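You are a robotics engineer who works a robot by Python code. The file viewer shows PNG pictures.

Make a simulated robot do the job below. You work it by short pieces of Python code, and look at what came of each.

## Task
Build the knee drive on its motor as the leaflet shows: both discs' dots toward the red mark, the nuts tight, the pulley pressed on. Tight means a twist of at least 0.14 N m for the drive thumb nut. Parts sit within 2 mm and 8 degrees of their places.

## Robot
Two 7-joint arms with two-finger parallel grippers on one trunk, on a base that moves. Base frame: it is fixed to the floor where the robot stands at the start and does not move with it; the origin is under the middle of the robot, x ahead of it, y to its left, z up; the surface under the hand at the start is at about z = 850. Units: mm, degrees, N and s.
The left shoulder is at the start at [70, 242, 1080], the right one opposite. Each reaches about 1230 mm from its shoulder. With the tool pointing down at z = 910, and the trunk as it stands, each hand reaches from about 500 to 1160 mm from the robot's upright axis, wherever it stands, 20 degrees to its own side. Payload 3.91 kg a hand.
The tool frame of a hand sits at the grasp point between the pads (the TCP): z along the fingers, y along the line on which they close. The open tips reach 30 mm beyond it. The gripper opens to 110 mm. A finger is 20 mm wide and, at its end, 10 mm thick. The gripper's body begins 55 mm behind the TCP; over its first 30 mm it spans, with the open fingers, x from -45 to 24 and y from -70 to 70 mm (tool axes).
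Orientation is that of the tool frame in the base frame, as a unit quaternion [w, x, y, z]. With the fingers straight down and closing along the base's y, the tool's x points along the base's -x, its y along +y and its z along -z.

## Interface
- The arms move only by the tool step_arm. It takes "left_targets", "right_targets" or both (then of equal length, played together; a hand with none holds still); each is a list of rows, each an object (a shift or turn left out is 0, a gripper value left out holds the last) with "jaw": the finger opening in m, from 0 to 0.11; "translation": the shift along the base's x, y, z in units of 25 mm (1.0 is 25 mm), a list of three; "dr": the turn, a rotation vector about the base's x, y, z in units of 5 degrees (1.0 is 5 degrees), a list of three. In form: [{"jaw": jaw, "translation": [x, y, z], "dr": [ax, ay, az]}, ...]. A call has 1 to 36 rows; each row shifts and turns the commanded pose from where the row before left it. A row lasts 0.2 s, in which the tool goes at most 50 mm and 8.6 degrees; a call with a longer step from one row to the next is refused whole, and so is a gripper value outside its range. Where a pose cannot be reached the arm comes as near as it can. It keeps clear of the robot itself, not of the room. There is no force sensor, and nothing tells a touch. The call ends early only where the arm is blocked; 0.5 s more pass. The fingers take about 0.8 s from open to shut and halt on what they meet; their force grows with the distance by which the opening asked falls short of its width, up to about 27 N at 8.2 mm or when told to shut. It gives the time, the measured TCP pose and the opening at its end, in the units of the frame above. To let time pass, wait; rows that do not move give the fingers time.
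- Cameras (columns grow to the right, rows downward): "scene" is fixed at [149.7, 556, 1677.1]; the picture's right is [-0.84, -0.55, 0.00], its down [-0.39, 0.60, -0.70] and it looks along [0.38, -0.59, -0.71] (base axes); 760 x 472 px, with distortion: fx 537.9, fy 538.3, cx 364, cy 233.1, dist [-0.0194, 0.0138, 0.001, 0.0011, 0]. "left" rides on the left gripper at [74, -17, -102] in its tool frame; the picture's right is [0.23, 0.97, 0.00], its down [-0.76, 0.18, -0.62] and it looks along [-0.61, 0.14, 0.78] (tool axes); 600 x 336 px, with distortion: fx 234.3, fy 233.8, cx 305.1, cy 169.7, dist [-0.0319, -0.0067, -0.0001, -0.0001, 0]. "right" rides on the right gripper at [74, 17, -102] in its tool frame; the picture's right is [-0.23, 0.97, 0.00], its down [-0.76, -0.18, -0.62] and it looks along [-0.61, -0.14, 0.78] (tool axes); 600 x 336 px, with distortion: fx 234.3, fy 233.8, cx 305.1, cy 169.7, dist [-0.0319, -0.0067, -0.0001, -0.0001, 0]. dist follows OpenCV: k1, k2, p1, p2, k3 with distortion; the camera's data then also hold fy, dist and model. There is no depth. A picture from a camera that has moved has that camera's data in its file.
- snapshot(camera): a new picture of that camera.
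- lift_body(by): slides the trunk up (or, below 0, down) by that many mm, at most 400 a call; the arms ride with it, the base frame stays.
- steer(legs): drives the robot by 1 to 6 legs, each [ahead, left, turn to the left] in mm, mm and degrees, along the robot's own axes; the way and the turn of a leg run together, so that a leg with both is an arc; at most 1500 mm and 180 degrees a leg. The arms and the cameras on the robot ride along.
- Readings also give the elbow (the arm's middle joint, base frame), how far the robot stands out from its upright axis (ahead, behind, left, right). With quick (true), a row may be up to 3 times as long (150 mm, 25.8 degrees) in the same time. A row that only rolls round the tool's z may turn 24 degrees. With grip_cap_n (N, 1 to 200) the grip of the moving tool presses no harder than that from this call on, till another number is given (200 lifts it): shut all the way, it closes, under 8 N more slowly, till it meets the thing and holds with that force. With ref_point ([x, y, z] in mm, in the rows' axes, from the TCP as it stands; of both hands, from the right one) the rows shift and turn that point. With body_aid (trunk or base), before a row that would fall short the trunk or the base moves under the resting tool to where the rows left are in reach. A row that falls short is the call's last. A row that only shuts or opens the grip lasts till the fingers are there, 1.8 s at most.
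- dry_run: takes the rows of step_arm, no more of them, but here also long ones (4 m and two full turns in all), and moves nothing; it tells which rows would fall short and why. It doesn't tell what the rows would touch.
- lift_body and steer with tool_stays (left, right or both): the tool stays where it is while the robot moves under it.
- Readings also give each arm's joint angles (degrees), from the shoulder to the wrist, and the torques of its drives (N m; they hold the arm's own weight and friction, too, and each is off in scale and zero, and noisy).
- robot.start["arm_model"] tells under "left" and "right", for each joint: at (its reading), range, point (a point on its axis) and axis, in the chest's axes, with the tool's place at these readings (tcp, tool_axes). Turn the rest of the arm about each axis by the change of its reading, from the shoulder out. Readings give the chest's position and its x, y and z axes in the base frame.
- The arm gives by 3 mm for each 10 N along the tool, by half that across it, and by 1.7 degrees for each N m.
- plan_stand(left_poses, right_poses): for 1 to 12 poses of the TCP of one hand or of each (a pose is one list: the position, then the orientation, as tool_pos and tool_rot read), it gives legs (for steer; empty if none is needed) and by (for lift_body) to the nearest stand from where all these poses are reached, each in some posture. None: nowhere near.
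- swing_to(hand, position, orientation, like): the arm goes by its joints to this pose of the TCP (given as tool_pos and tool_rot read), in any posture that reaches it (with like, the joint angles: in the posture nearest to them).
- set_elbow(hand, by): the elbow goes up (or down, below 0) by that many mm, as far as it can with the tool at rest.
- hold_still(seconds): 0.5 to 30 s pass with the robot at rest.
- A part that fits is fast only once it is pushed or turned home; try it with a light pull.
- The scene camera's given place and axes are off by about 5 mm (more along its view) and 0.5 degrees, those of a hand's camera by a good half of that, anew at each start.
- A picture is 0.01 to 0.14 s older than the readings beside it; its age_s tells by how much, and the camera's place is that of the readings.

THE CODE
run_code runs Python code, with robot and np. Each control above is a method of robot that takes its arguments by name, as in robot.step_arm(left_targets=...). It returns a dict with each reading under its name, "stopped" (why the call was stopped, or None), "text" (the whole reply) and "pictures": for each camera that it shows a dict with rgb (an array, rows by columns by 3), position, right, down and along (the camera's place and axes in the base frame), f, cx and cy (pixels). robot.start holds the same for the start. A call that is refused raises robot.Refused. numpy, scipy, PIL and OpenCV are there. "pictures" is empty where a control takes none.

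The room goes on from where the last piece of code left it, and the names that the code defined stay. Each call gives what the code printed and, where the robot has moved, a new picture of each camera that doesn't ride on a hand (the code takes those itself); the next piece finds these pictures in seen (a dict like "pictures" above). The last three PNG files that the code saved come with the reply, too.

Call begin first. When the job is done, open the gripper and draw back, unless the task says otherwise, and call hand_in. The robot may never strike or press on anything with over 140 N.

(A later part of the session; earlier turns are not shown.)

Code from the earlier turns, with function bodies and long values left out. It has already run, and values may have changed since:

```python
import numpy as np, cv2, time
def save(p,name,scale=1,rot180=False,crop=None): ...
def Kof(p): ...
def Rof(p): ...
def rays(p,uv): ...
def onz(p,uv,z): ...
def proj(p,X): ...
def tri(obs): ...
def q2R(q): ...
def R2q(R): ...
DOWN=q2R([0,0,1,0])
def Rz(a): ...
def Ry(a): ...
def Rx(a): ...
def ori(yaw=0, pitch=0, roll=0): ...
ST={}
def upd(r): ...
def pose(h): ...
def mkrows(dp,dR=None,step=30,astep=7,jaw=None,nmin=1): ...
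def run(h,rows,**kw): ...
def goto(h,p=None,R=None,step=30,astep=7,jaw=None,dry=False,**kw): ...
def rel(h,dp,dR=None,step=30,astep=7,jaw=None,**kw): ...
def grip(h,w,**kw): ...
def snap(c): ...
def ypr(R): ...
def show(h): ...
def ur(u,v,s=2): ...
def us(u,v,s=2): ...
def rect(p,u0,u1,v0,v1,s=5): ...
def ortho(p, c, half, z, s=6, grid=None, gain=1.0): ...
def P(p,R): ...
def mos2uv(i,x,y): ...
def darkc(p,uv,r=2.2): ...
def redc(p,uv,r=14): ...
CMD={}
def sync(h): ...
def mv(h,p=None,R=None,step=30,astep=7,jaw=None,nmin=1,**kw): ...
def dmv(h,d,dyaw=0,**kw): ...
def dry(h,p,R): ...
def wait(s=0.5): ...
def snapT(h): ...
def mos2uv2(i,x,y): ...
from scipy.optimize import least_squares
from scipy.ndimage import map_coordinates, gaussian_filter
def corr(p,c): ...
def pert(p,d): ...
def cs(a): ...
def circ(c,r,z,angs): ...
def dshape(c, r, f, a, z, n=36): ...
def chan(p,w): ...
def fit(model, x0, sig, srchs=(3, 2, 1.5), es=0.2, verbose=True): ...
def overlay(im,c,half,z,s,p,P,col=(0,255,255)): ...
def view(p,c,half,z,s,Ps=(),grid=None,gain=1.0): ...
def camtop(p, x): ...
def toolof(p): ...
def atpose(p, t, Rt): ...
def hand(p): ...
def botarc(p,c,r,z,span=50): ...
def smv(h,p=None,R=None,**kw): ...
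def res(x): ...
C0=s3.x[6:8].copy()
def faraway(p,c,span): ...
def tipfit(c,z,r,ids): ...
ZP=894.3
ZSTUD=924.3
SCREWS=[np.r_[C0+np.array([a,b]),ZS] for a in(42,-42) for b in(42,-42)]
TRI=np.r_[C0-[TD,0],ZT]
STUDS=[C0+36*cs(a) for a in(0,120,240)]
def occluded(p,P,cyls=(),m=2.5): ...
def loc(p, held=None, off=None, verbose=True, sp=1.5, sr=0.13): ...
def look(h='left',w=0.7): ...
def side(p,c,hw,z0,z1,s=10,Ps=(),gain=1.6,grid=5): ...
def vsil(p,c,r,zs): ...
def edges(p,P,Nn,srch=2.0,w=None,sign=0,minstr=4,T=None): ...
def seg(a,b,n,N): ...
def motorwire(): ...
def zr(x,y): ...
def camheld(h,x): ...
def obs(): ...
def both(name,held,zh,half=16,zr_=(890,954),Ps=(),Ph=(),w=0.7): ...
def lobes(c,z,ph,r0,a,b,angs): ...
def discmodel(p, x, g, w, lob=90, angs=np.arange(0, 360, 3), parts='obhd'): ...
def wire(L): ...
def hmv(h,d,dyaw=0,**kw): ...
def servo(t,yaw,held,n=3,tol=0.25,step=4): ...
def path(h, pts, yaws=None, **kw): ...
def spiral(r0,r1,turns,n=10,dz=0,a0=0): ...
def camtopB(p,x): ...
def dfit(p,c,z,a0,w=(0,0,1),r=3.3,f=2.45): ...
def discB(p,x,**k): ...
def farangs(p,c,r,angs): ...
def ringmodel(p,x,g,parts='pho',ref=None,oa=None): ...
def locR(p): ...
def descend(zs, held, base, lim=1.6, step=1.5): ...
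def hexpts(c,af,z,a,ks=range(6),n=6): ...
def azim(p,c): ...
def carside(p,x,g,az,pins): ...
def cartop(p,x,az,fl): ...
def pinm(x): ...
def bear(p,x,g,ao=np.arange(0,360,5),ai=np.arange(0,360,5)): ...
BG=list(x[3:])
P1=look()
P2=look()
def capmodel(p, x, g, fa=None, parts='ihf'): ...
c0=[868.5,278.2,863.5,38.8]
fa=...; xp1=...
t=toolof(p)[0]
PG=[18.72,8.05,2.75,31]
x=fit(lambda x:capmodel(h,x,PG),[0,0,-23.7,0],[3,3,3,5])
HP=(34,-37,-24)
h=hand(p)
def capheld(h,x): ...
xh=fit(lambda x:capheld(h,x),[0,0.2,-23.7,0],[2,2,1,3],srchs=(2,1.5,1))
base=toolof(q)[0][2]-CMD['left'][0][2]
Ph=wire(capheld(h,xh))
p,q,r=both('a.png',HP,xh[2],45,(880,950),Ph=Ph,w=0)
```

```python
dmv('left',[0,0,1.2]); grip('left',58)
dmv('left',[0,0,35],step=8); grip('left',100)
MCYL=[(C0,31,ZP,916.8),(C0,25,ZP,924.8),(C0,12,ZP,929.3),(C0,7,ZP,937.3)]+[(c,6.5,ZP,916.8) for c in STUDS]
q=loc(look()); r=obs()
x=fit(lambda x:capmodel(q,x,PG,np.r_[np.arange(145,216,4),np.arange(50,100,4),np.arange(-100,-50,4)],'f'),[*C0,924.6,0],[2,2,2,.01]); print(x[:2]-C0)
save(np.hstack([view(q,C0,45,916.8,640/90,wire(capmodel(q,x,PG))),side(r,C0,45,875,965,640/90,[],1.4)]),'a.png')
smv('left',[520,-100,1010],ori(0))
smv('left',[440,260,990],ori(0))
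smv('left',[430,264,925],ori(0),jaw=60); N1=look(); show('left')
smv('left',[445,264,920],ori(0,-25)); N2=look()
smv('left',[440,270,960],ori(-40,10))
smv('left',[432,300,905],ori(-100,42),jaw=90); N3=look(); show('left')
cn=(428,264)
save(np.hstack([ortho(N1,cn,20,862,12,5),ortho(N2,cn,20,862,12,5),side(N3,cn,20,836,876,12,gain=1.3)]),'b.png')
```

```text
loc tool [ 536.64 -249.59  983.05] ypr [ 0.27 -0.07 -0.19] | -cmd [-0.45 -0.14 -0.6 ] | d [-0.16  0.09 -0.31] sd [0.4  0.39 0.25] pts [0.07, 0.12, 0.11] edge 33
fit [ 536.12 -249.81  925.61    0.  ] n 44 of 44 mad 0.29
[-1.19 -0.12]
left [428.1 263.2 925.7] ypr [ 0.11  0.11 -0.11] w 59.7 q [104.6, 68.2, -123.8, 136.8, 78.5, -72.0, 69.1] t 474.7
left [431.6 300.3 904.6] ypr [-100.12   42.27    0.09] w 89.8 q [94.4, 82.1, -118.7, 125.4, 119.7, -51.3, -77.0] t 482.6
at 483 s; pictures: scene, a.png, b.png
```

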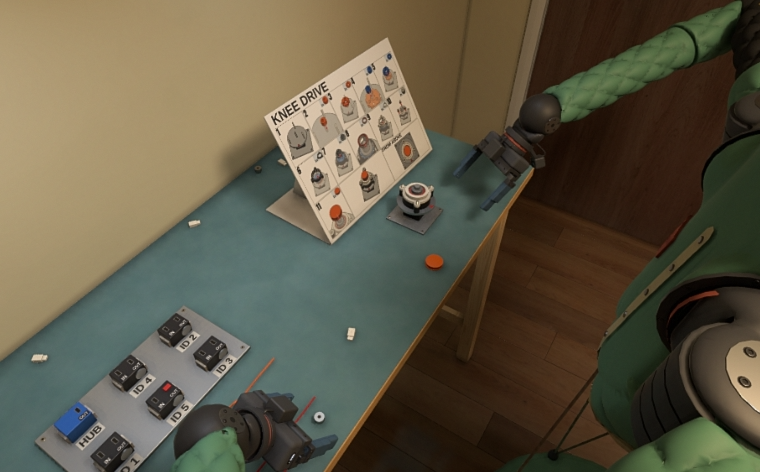

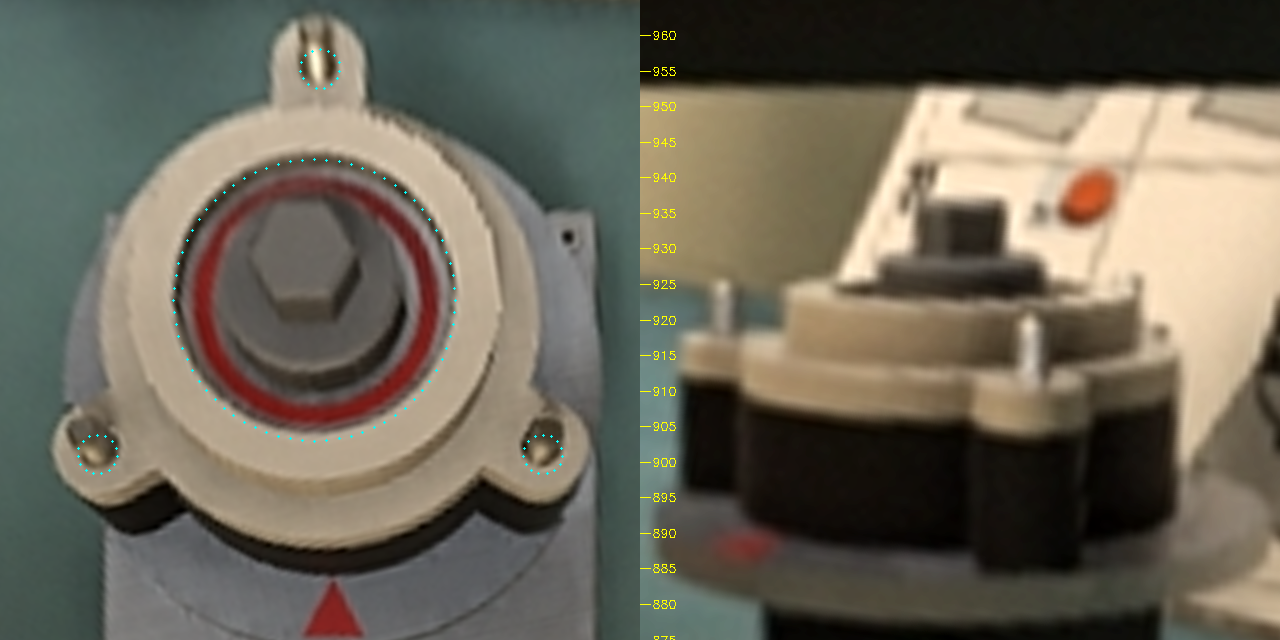

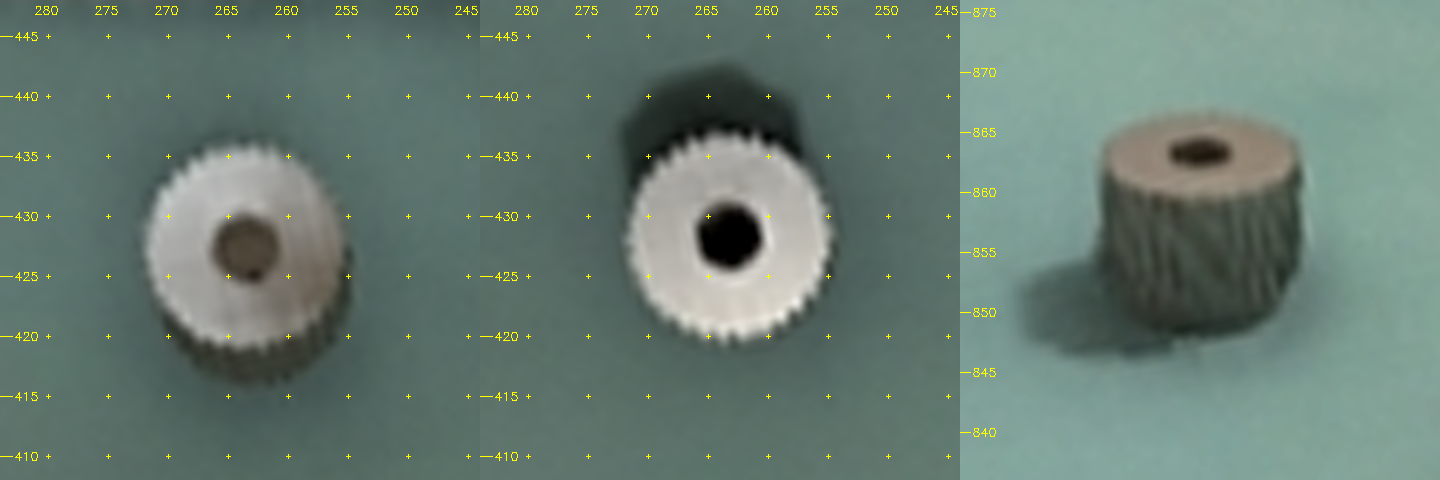

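```python
W3=(.33,.33,.33)
def nuttop(p,x,g,ao=np.arange(0,360,8),w=W3):
    return [(p,*circ(x[:2],g[0],x[2],ao),dict(w=w,sign=-1)),(p,*circ(x[:2],g[1],x[2],np.arange(0,360,15)),dict(w=w,sign=1))]
for p in (N1,N2): x=fit(lambda x:nuttop(p,x[:3],x[3:]),[428,263.4,862,8.3,2.7],[2,2,.001,1,1])
az=azim(N3,cn)
x=fit(lambda x:nuttop(N3,x[:3],x[3:5],w=(1,-.5,0))+[(N3,*circ(x[:2],x[3],x[2]-x[5],az+np.arange(-20,70,6)),{}),(N3,*vsil(N3,x[:2],x[3],x[2]-np.linspace(2,7,6)),dict(T=(0,0,1.)))],[428,263.4,863,8.3,2.7,12],[1,1,2,1,1,2])
im=side(N3,cn,20,836,876,15,[np.r_[circ(x,x[3],x[2],np.arange(0,360,10))[0],circ(x,x[3],x[2]-x[5],np.arange(0,360,10))[0]]],gain=1.3)
smv('left',[440,270,960],ori(-40,10))
smv('left',[428.6,264,905],ori(0),jaw=28)
NG=[8.25,2.7]
for dz in (-12,-4):
    dmv('left',[0,0,dz],step=4)
    p=look(); h=hand(p); t=toolof(p)[0]; print(t,pose('left')[0],CMD['left'][0])
    x=fit(lambda x:nuttop(h,x,NG),[0,0,862.3-t[2]],[2,2,.3])
save(np.hstack([im,view(h,(0,0),(20,30),x[2],15,wire(nuttop(h,x,NG)),5,1.2)]),'a.png')
```

```text
fit [427.3  263.54 862.     8.22   2.79] n 69 of 69 mad 0.1
fit [428.29 263.26 862.     8.33   2.69] n 69 of 69 mad 0.09
fit [427.93 263.39 862.71   7.75   2.49  11.02] n 95 of 96 mad 0.29
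[429.05 264.16 893.29] [428.8 263.6 892.2] [428.6 264.  893. ]
fit [ -0.76  -1.73 -30.66] n 68 of 69 mad 0.2
[428.62 263.4  888.74] [428.2 262.9 889.4] [428.6 264.  889. ]
fit [ -1.03  -0.71 -26.3 ] n 66 of 69 mad 0.11
at 490 s; pictures: scene, a.png
```

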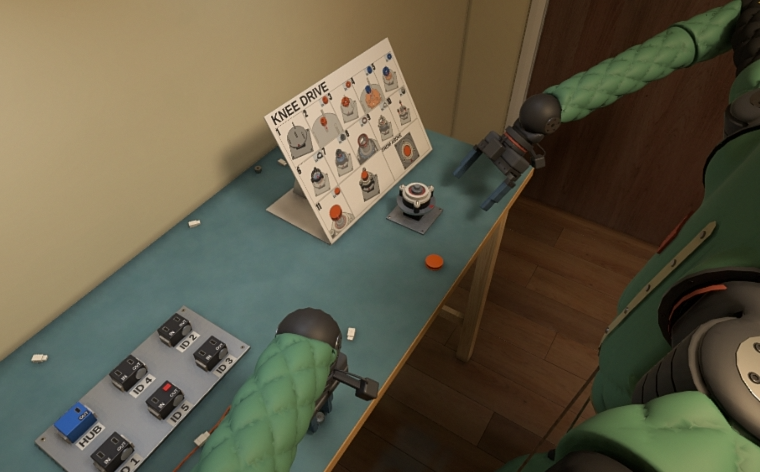

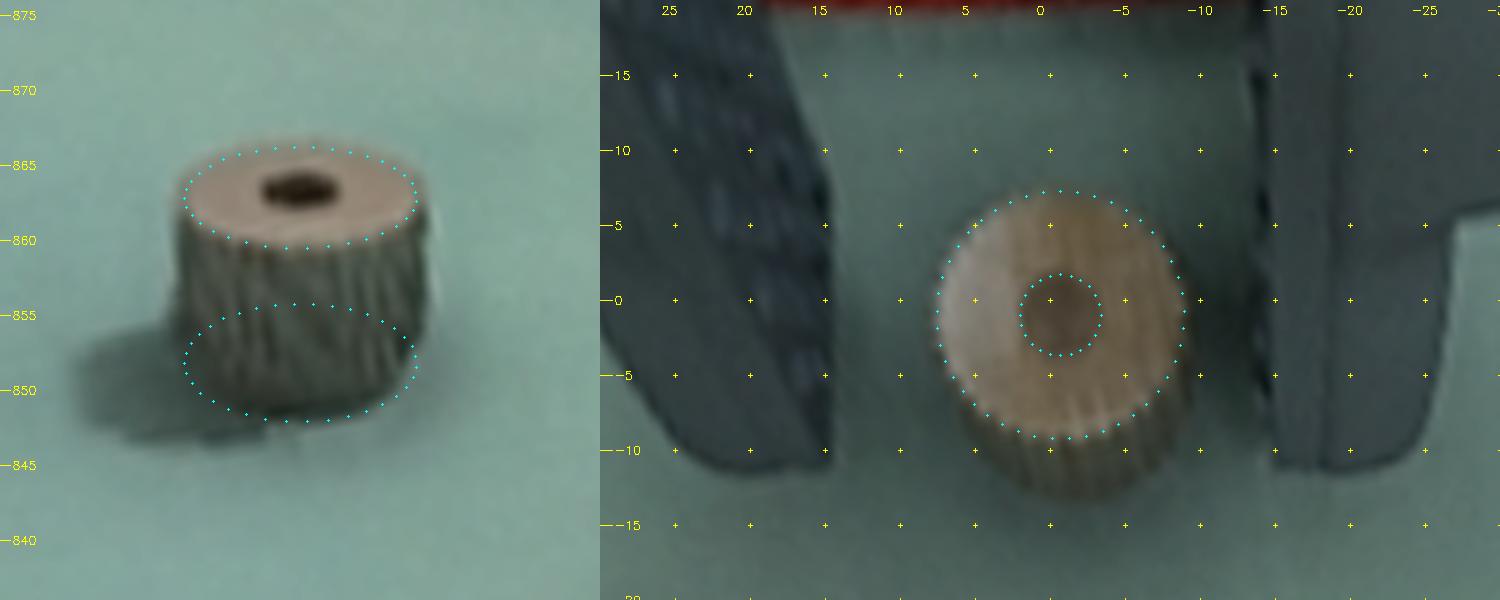

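```python
hmv('left',[-0.5,-0.9,-3])
p=look(); h=hand(p); t=toolof(p)[0]; print(t,pose('left')[0],CMD['left'][0])
x=fit(lambda x:nuttop(h,x,NG),[0,0,-24.4],[2,2,.01])
grip('left',20); grip('left',0); print(ST['left_width'])
dmv('left',[0,0,8],step=4); dmv('left',[0,0,110])
h=hand(look()); ao=np.r_[np.arange(-45,56,8),np.arange(135,226,8)]
xn=fit(lambda x:[(a,b,c,{}) for a,b,c,o in nuttop(h,x,NG,ao)],[0,0.2,-24.4],[2,2,.01],srchs=(2,1.5,1))
im=view(h,(0,0),(20,30),xn[2],15,wire(nuttop(h,xn,NG,ao)),5,1.2)
smv('left',[520,-100,1005],ori(0))
S0=STUDS[0]
smv('left',[S0[0],S0[1],1000],ori(0))
smv('left',[S0[0],S0[1],972],ori(0),step=10)
HN=(9,-36,-24)
p=look(); q=loc(p,HN); r=obs()
t,Rt=toolof(q); c=t+(Rt*DOWN.inv()).apply(xn)
save(np.hstack([im,side(r,S0,25,905,955,12,[np.r_[circ(c,8.3,c[2],np.arange(0,360,10))[0],circ(c,8.3,c[2]-11,np.arange(0,360,10))[0]]]+motorwire())]),'a.png')
save(p,'l.png',2,True)
```

```text
[427.   263.38 885.32] [428.1 262.3 886.2] [428.1 263.1 886. ]
fit [  0.21  -0.21 -24.4 ] n 67 of 69 mad 0.2
15.8
fit [  0.93   0.42 -24.4 ] n 48 of 49 mad 0.19
loc tool [ 573.02 -249.12  972.85] ypr [ 0.06 -0.03 -0.02] | -cmd [-0.29  0.57  0.85] | d [ 0.5  -0.67  0.4 ] sd [0.41 0.38 0.2 ] pts [0.03] edge 56
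at 502 s; pictures: scene, a.png, l.png
```

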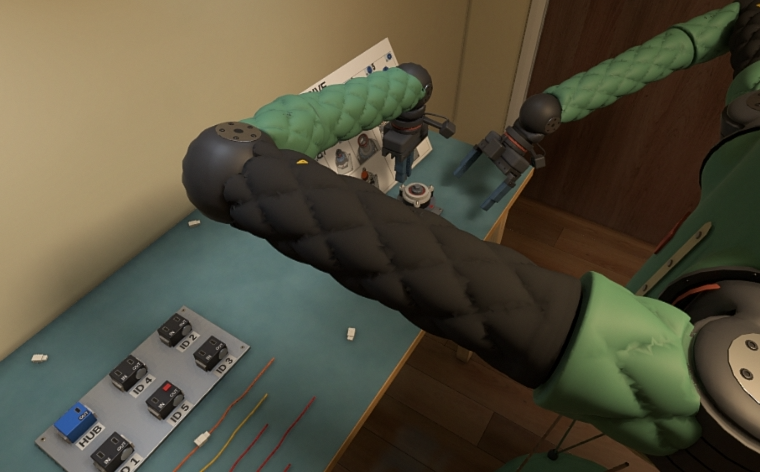

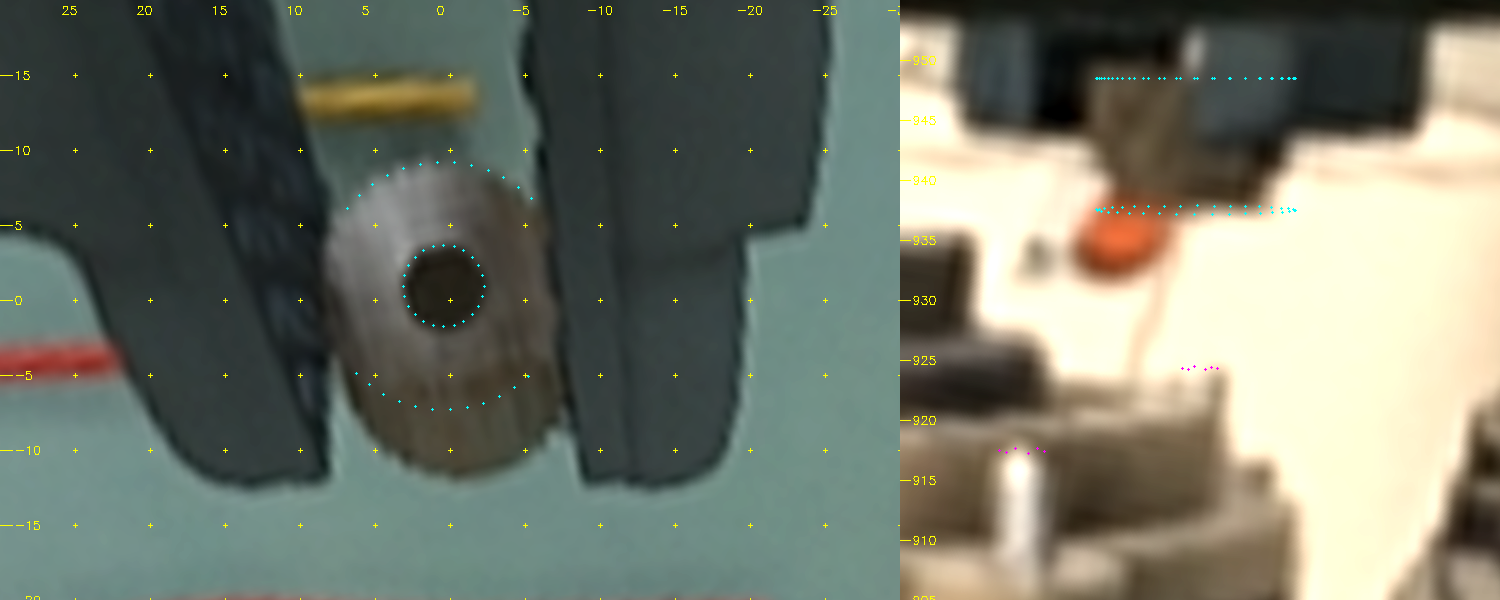

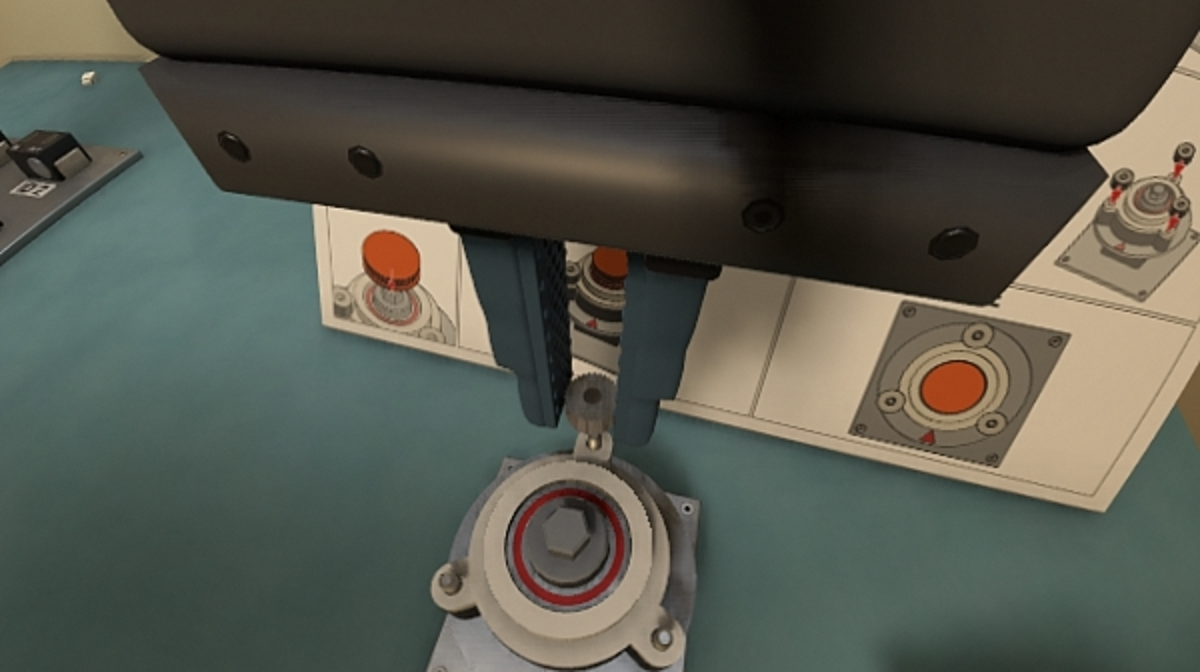

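```python
BEARC=np.array([537.37,-249.51,922.55])
def loc(p,held=None,verbose=True,sp=1.5,sr=0.13,usebear=True):
    t,Rt=toolof(p)
    cyl=[(c,2.5,ZP,ZSTUD) for c in STUDS]+list(MCYL)
    if held: cyl.append((t[:2],held[0],t[2]+held[1],t[2]+held[2]))
    pts=[]; d=np.zeros(6); sh=np.zeros(2)
    if not occluded(p,TRI,cyl,3)[0]:
        u=redc(p,proj(p,TRI),9); u=redc(p,u,8); pts.append((TRI,u,0.2)); sh=u-proj(p,TRI)
    scr=[X for X in SCREWS if not occluded(p,X,cyl+[(C0,43,ZP-5,ZP)],2)[0]]
    G=[]
    P,Nn=circ(C0,43.03,ZP,np.arange(0,360,3)); k=(((P[:,:2]-p['position'][:2])*Nn[:,:2]).sum(1)>0)&~occluded(p,P+[0,0,.01],cyl)
    if k.any(): G.append((P[k],Nn[k],{},0.5))
    if usebear:
        cb=[c for c in cyl if c[1]<20]
        for rr,sg in ((BG[0],-1),(BG[1],1)):
            P,Nn=circ(BEARC,rr,BEARC[2],np.arange(0,360,6)); k=~occluded(p,P+[0,0,.01],cb,1.0)
            if k.any(): G.append((P[k],Nn[k],dict(w=(1,-1,0),sign=sg,minstr=8),0.7))
    sig=np.array([sp]*3+[sr]*3)
    for it,srch in enumerate((3,2,1.2)):
        q=pert(p,d); E=[edges(q,P,Nn,srch,**o) for P,Nn,o,s_ in G]
        pp=pts+([(X,darkc(p,proj(q,X)),0.15) for X in scr] if it else [])
        def res(d):
            q=pert(p,d); r=[(proj(q,X)-u)/s for X,u,s in pp]
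            r+=[(((proj(q,g[0])-e[0])*e[1]).sum(1))[e[2]]/g[3] for g,e in zip(G,E)]
            return np.concatenate(r+[d/sig])
        s=least_squares(res,d,loss='soft_l1',x_scale=sig); d=s.x
    q=pert(p,d); t,Rt=toolof(q); sd=np.sqrt(np.diag(np.linalg.inv(s.jac.T@s.jac)))
    if verbose: print('loc',t,'ypr',ypr(Rt),'| -cmd',t-p['cmd'][0],'| sd',sd[:3],'pts',[np.round(np.linalg.norm(proj(q,X)-u),2).item() for X,u,s_ in pp],'e',[int(e[2].sum()) for e in E])
    return q
q=loc(p,HN)
xn=np.array([0.55,0.3,-23.8])
def nutview(q,r,Sx,xn,z0=908,z1=952):
    t,Rt=toolof(q); c=t+(Rt*DOWN.inv()).apply(xn)
    return side(r,Sx,22,z0,z1,10,[np.r_[circ(c,8.3,c[2],np.arange(0,360,20))[0],circ(c,6.5,c[2]-11,np.arange(0,360,20))[0]]]+motorwire(),1.15)
Y0=62
tg=np.r_[S0,0]-Rz(Y0).apply(xn)
smv('left',[tg[0],tg[1],968],ori(Y0),astep=8)
q=servo([tg[0],tg[1],961.5],Y0,HN,n=2,tol=0.35,step=3); r=obs(); print(ST['left_joint angles'])
im1=nutview(q,r,S0,xn)
base=toolof(q)[0][2]-CMD['left'][0][2]
ok,q=descend([958.5,956.5],HN,base,step=1); r=obs()
save(np.hstack([im1,nutview(q,r,S0,xn),view(hand(q),(0,0),22,xn[2],10,[circ(xn,2.7,xn[2],np.arange(0,360,20))[0]],5,1.2)]),'a.png')
```

```text
loc [ 573.16 -248.5   972.62] ypr [ 0.06 -0.07 -0.36] | -cmd [-0.15  1.19  0.62] | sd [0.26 0.32 0.23] pts [0.11] e [53, 60, 41]
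loc [ 574.16 -248.84  968.06] ypr [61.8  -0.32 -0.12] | -cmd [0.84 1.48 0.06] | sd [0.33 0.4  0.26] pts [0.14, 0.02] e [26, 47, 38]
loc [ 572.87 -250.12  961.9 ] ypr [62.34 -0.55 -0.48] | -cmd [0.39 1.67 0.46] | sd [0.3  0.4  0.24] pts [0.17, 0.01] e [26, 46, 34]
loc [ 573.46 -250.45  961.32] ypr [61.78 -0.51 -0.37] | -cmd [0.54 1.54 0.28] | sd [0.34 0.4  0.24] pts [0.19, 0.04] e [27, 46, 36]
[98.4, 6.6, -107.9, 98.8, 95.6, -71.6, 152.0]
loc [ 573.24 -250.44  959.2 ] ypr [61.82 -0.52 -0.46] | -cmd [0.31 1.55 0.98] | sd [0.32 0.38 0.22] pts [0.15, 0.05] e [27, 44, 34]
loc [ 573.08 -249.84  956.42] ypr [61.81 -0.45 -0.36] | -cmd [0.15 2.15 0.2 ] | sd [0.32 0.38 0.21] pts [0.2, 0.03] e [27, 43, 32]
at 511 s; pictures: scene, a.png
```

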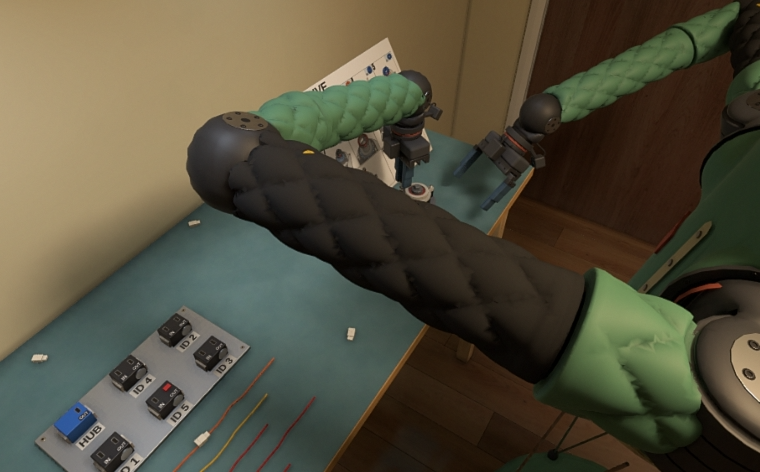

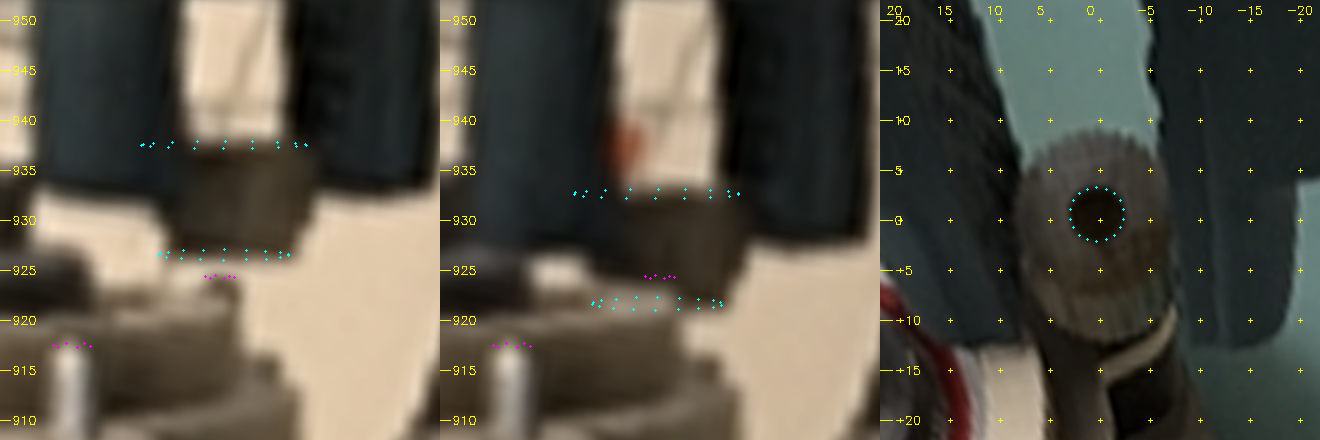

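```python
ok,q=descend([955.7],HN,base,step=1); r0_=obs()
grip('left',21)
p=look(); q=loc(p,HN); r=obs()
def nutz(q,Sx,z0):
    return fit(lambda x:[(a,b,c,{}) for a,b,c,o in nuttop(q,x,NG,ao+ypr(toolof(q)[1])[0])],[*Sx,z0],[.15,.15,3],srchs=(2.5,1.5,1))
x=nutz(q,S0,931)
save(np.hstack([nutview(q,r0_,S0,xn),nutview(q,r,S0,xn),view(hand(q),(0,0),22,xn[2],10,[circ(xn,2.7,xn[2],np.arange(0,360,20))[0]],5,1.2)]),'a.png')
```

```text
loc [ 573.36 -249.75  955.91] ypr [61.82 -0.47 -0.28] | -cmd [0.44 2.24 0.49] | sd [0.31 0.39 0.21] pts [0.23, 0.1] e [24, 42, 33]
loc [ 573.56 -250.24  955.89] ypr [61.84 -0.38 -0.36] | -cmd [0.64 1.76 0.47] | sd [0.3  0.39 0.21] pts [0.15, 0.09] e [25, 42, 29]
fit [ 573.25 -249.49  932.29] n 42 of 49 mad 0.11
at 514 s; pictures: scene, a.png
```

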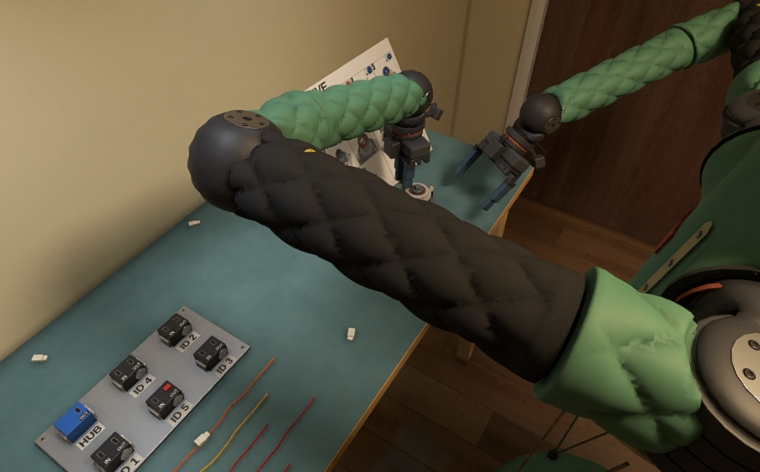

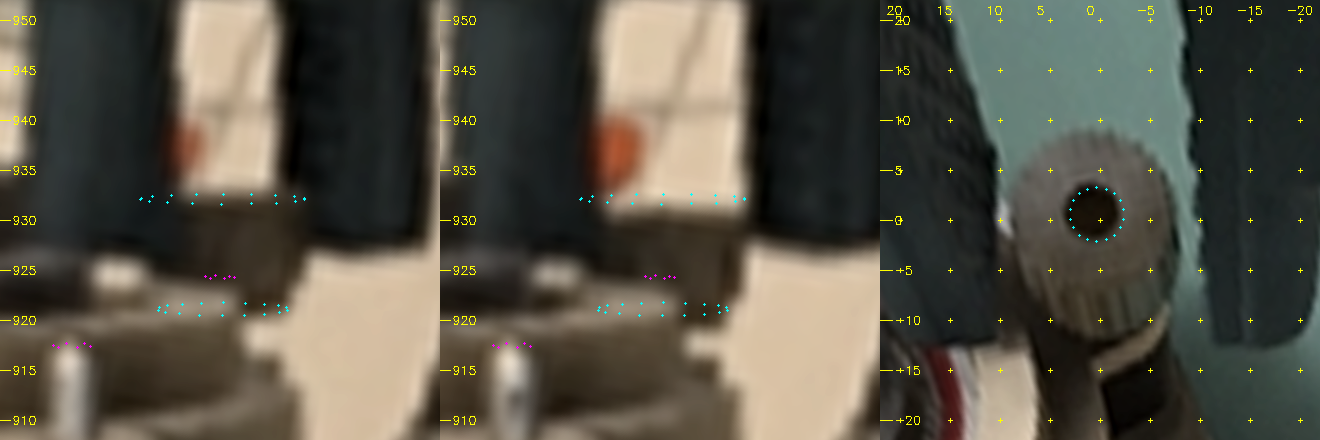

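```python
for i in range(3):
    dmv('left',[0,0,-1.3],step=1); q=loc(look(),HN)
r=obs(); im=nutview(q,r,S0,xn)
dmv('left',[0,0,4.5]); q=loc(look(),HN)
save(im,'a.png',2)
def torq(n=8,h='left'):
    T=[wait(0.5)[h+'_joint torques'] for i in range(n)]; return np.mean(T,0),np.std(T,0)
print(torq(6))
```

```text
loc [ 573.65 -249.67  954.44] ypr [61.82 -0.34 -0.34] | -cmd [0.72 2.32 0.31] | sd [0.31 0.39 0.22] pts [0.27, 0.17] e [25, 41, 29]
loc [ 573.62 -250.57  954.02] ypr [61.81 -0.24 -0.36] | -cmd [0.7  1.42 1.2 ] | sd [0.33 0.41 0.23] pts [0.3, 0.18] e [23, 39, 28]
loc [ 573.4  -249.97  953.69] ypr [61.83 -0.45 -0.42] | -cmd [0.47 2.03 2.17] | sd [0.31 0.4  0.22] pts [0.27, 0.14] e [24, 41, 29]
loc [ 573.8  -249.52  956.7 ] ypr [61.76 -0.3  -0.41] | -cmd [0.87 2.47 0.68] | sd [0.29 0.39 0.21] pts [0.18, 0.18] e [27, 43, 30]
(array([49.74,  1.47, 18.41, -1.77, -0.03,  0.22, -0.03]), array([0.26, 0.4 , 0.48, 0.47, 0.09, 0.06, 0.07]))
at 522 s; pictures: scene, a.png
```

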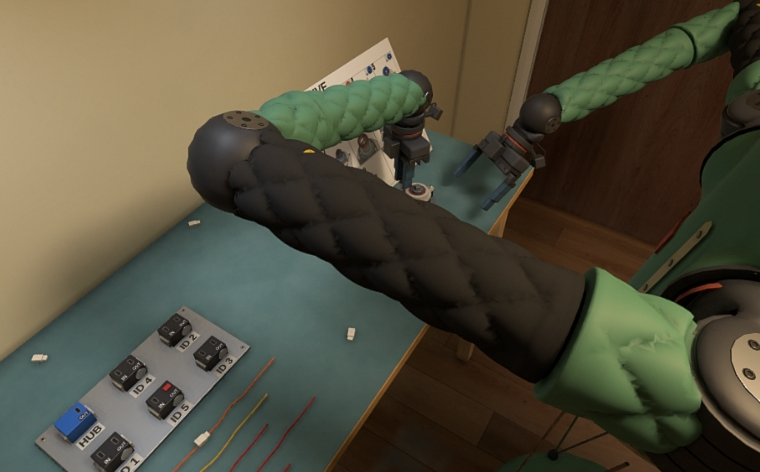

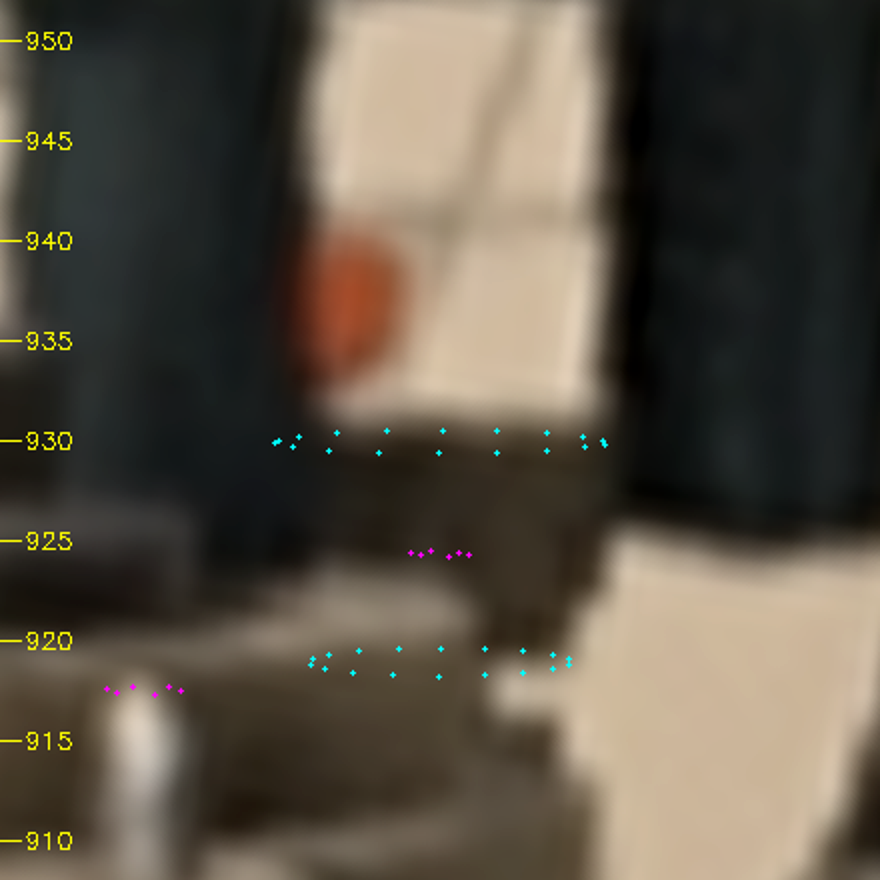

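```python
def twist(dyaw,dz=0,astep=16,**kw):
    n=int(np.ceil(abs(dyaw)/astep)); return path('left',[[0,0,dz*(i+1)/n] for i in range(n)],[dyaw*(i+1)/n for i in range(n)],**kw)
tg=np.r_[S0,0]-Rz(Y0).apply([0,.25,0])
q=servo([tg[0],tg[1],956.3],Y0,HN,n=1,tol=0.35,step=2)
grip('left',0,grip_cap_n=15); print(ST['left_width'])
ims=[]
for k in range(3):
    twist(-105,-0.35)
    p=look(); q=loc(p,HN); r=obs(); print(ST['left_joint angles'],ST['left_joint torques'],ST['left_width'])
    ims.append(np.vstack([nutview(q,r,S0,xn),view(hand(q),(0,0),22,-25,10,[circ((0,.25),2.7,-25,np.arange(0,360,20))[0]],5,1.2)]))
save(np.hstack(ims),'a.png')
```

```text
loc [ 573.74 -249.51  956.63] ypr [61.78 -0.31 -0.43] | -cmd [0.81 2.48 0.6 ] | sd [0.28 0.39 0.21] pts [0.14, 0.16] e [27, 43, 30]
loc [ 573.44 -250.29  956.12] ypr [61.78 -0.29 -0.42] | -cmd [0.72 2.   0.42] | sd [0.31 0.39 0.21] pts [0.14, 0.09] e [28, 39, 30]
16.0
loc [ 573.33 -249.46  956.07] ypr [-42.76  -0.3   -0.13] | -cmd [0.61 2.83 0.72] | sd [0.21 0.22 0.16] pts [0.08, 0.08, 0.02] e [42, 59, 38]
[96.5, 7.1, -105.7, 98.8, 93.9, -74.6, 47.6] [50.52, -2.15, 20.96, -3.42, -0.71, 2.08, -0.23] 15.8
loc [ 573.06 -249.58  955.83] ypr [-147.63    0.16   -0.5 ] | -cmd [0.34 2.71 0.84] | sd [0.39 0.37 0.36] pts [0.07, 0.12, 0.06] e [7, 13, 7]
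[94.6, 7.5, -103.5, 98.5, 92.7, -76.9, -57.6] [49.63, -3.46, 20.88, -0.96, 0.04, 1.42, -0.08] 15.8
loc [ 573.62 -248.81  955.16] ypr [107.19  -0.23  -0.13] | -cmd [0.9  3.48 0.51] | sd [0.38 0.44 0.29] pts [0.08, 0.05] e [9, 22, 15]
[93.3, 7.8, -102.3, 98.8, 90.8, -77.9, -162.1] [48.88, -3.6, 19.62, -0.29, -0.08, 1.64, 0.14] 15.8
at 532 s; pictures: scene, a.png
```

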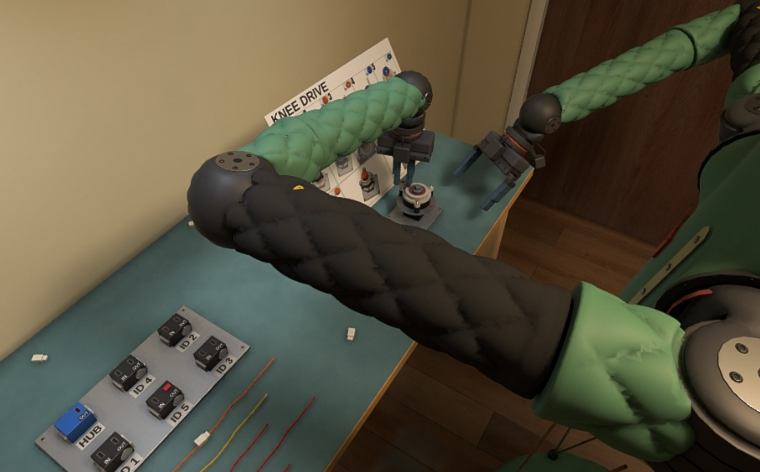

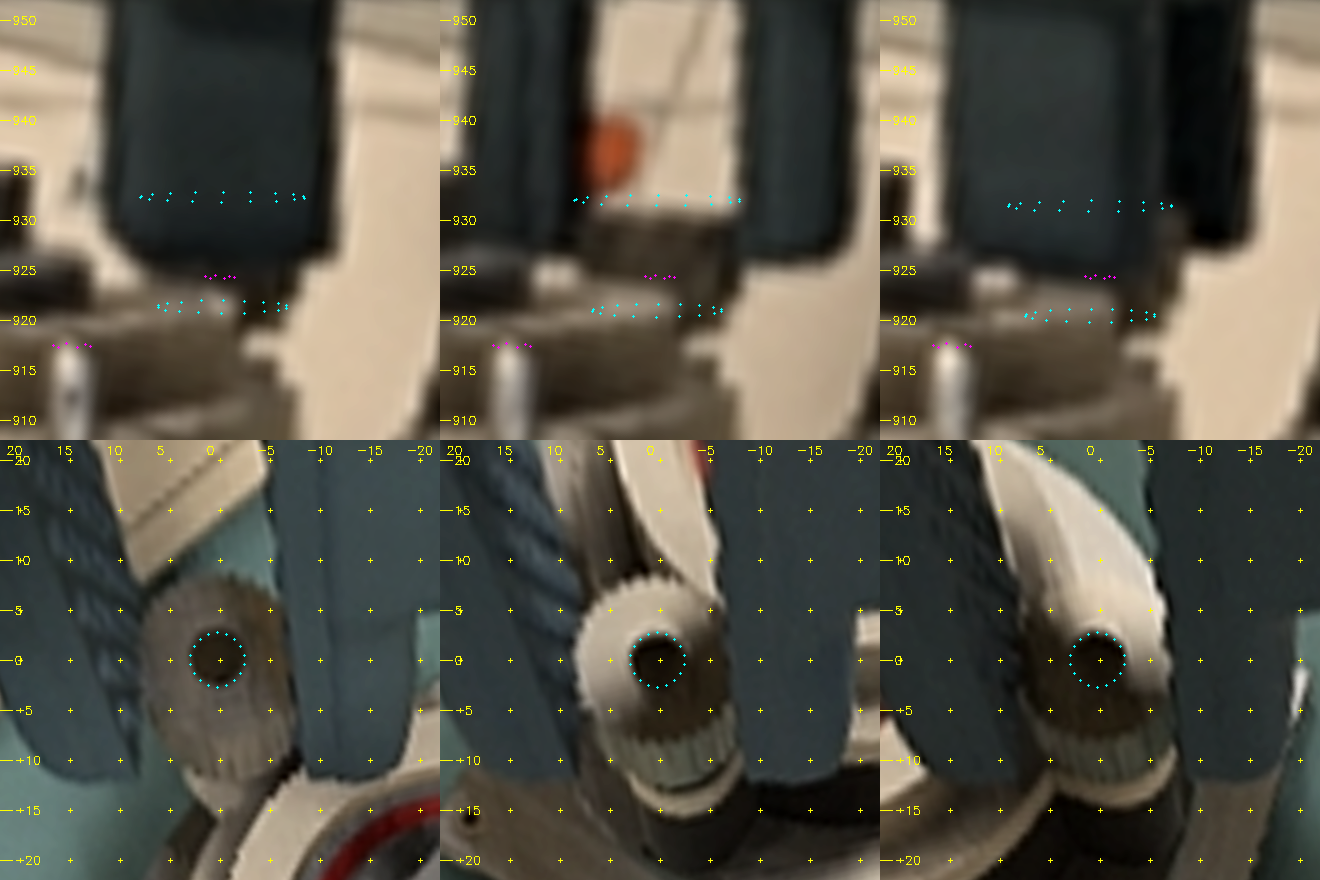

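```python
dmv('left',[0.1,1.1,0]); print(torq(2)[0])
def regrip_back(dy,lift=8):
    grip('left',21.5)
    dmv('left',[0,0,lift],step=4)
    twist(dy,0,astep=22)
def nutprofile(r,Sx):
    im=side(r,Sx,22,908,952,10,[],1.0,None).astype(float).mean(2)
    pr=im[:,200:240].mean(1); g=-(np.gradient(gaussian_filter(pr,3))); k=g[120:280].argmax()+120
    return 952-(k+.5)/10
regrip_back(315)
p=look(); q=loc(p,HN); r=obs(); print(nutprofile(r,S0), ST['left_joint angles'])
x=nutz(q,S0,930.5)
save(np.hstack([nutview(q,r,S0,xn),view(q,S0,22,x[2],10,[circ(x,2.7,x[2],np.arange(0,360,20))[0]],5,1.2)]),'a.png')
```

```text
[48.5  -1.08 18.56 -0.39 -0.07  0.81 -0.06]
loc [ 573.3  -248.41  962.4 ] ypr [62.   -0.67 -0.28] | -cmd [ 0.48  2.79 -0.25] | sd [0.33 0.42 0.23] pts [0.26, 0.17] e [25, 46, 33]
930.45 [99.9, 6.4, -108.9, 99.1, 97.0, -70.8, 152.0]
fit [ 573.26 -249.15  931.01] n 48 of 49 mad 0.11
at 539 s; pictures: scene, a.png
```

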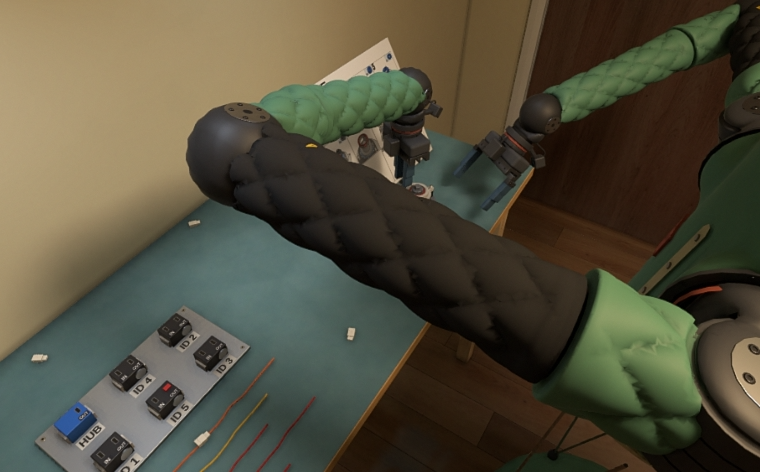

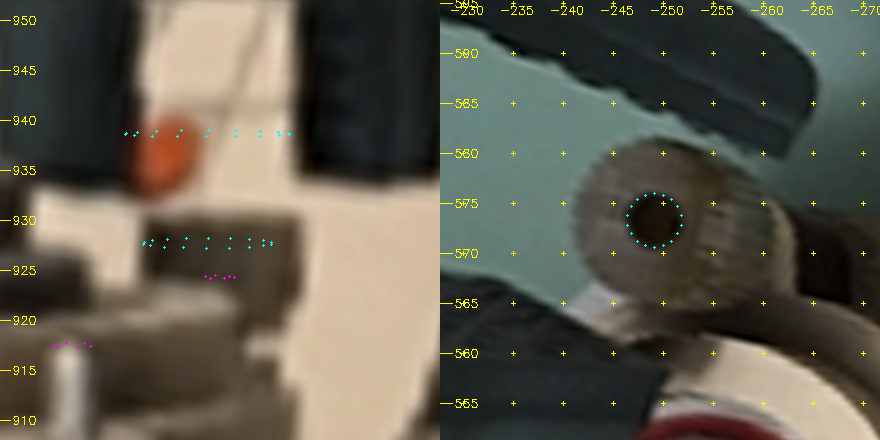

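```python
def stroke(Sx,zt=955.7,cap=15,ang=320,dz=-0.5,hy=(0,0.8),name=None,checkmid=True):
    yaw=ypr(CMD['left'][1])[0]
    tg=np.r_[Sx,0]-Rz(yaw).apply([0,.25,0])
    q=loc(look(w=0.5),HN,verbose=False); t=toolof(q)[0]
    dmv('left',[tg[0]-t[0],tg[1]-t[1],0]); dmv('left',[0,0,zt-t[2]],step=3)
    q=loc(look(w=0.5),HN)
    grip('left',0,grip_cap_n=cap); w=ST['left_width']
    n=int(ang/16); pts=[np.r_[np.array(hy)*min(1,(i+1)/3),dz*(i+1)/n] for i in range(n)]; ys=[-ang*(i+1)/n for i in range(n)]
    path('left',pts[:n//2],ys[:n//2]); T1=ST['left_joint torques']
    path('left',np.array(pts[n//2:])-pts[n//2-1],np.array(ys[n//2:])-ys[n//2-1]); T2=ST['left_joint torques']
    T3=torq(3)[0]
    print('w',w,ST['left_width'],'T',T1[4:],T2[4:],T3[4:],'j7',ST['left_joint angles'][6])
    regrip_back(ang)
    r=obs(); z=nutprofile(r,Sx); print('nut top',z)
    return z,r
ims=[]
for i in range(3):
    z,r=stroke(S0); ims.append(side(r,S0,22,908,952,10,[],1.15))
save(np.hstack(ims),'a.png')
```

```text
loc [ 574.08 -250.3   955.75] ypr [61.99 -0.69 -0.21] | -cmd [ 1.07  2.31 -0.13] | sd [0.34 0.4  0.23] pts [0.23, 0.18] e [23, 41, 29]
w 15.9 15.6 T [-0.51, 1.32, 0.0] [-0.25, 0.9, 0.04] [-0.12  0.89 -0.01] j7 -167.5
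nut top 930.05
loc [ 573.89 -249.71  955.66] ypr [61.92 -0.54 -0.32] | -cmd [0.89 3.05 0.74] | sd [0.34 0.39 0.22] pts [0.21, 0.12] e [25, 42, 30]
w 15.5 15.4 T [0.17, 0.63, 0.03] [0.47, 0.29, 0.0] [ 0.6   0.25 -0.02] j7 -167.5
nut top 929.05
loc [ 573.67 -249.61  956.21] ypr [61.99 -0.51  0.06] | -cmd [1.04 3.52 1.29] | sd [0.35 0.4  0.22] pts [0.23, 0.1] e [25, 40, 29]
w 15.9 15.9 T [0.08, 1.32, 0.02] [0.08, -0.31, 0.05] [ 0.37 -0.21  0.03] j7 -167.2
nut top 928.75
at 585 s; pictures: scene, a.png
```

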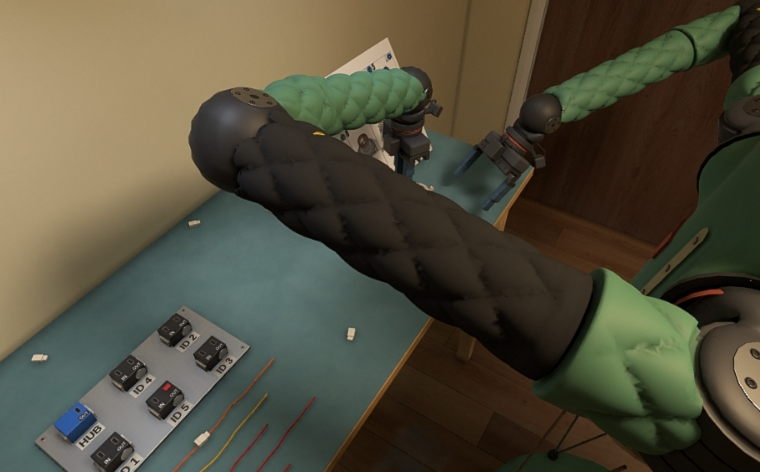

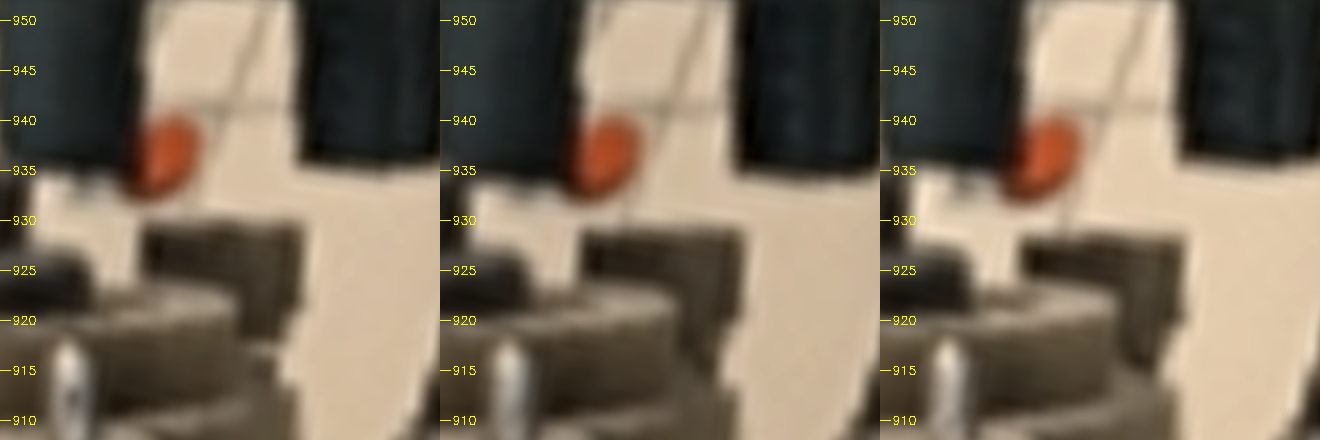

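```python
ims=[]
for i in range(2):
    z,r=stroke(S0,zt=955.1,dz=-0.3); ims.append(side(r,S0,22,908,952,10,[],1.15))
q=loc(look(),HN)
ims.append(view(q,S0,22,917,10,[],5,1.2))
save(np.hstack(ims),'a.png')
```

```text
loc [ 573.52 -249.23  954.48] ypr [61.82 -0.69 -0.18] | -cmd [1.18 3.91 1.67] | sd [0.33 0.38 0.22] pts [0.24, 0.19] e [27, 40, 30]
w 15.6 15.8 T [0.37, -0.16, -0.06] [0.42, 0.45, 0.07] [ 0.42  0.46 -0.07] j7 -167.3
nut top 927.95
loc [ 573.33 -249.48  955.  ] ypr [61.92 -0.54 -0.21] | -cmd [0.62 3.46 1.65] | sd [0.33 0.39 0.22] pts [0.13, 0.14] e [25, 41, 29]
w 15.8 15.8 T [0.28, 0.79, 0.18] [0.44, 0.37, -0.01] [ 0.6   0.18 -0.02] j7 -167.7
nut top 928.35
loc [ 573.88 -248.85  963.06] ypr [61.67 -0.62  0.07] | -cmd [1.17 3.3  2.01] | sd [0.35 0.41 0.23] pts [0.22, 0.21] e [25, 47, 34]
at 615 s; pictures: scene, a.png
```

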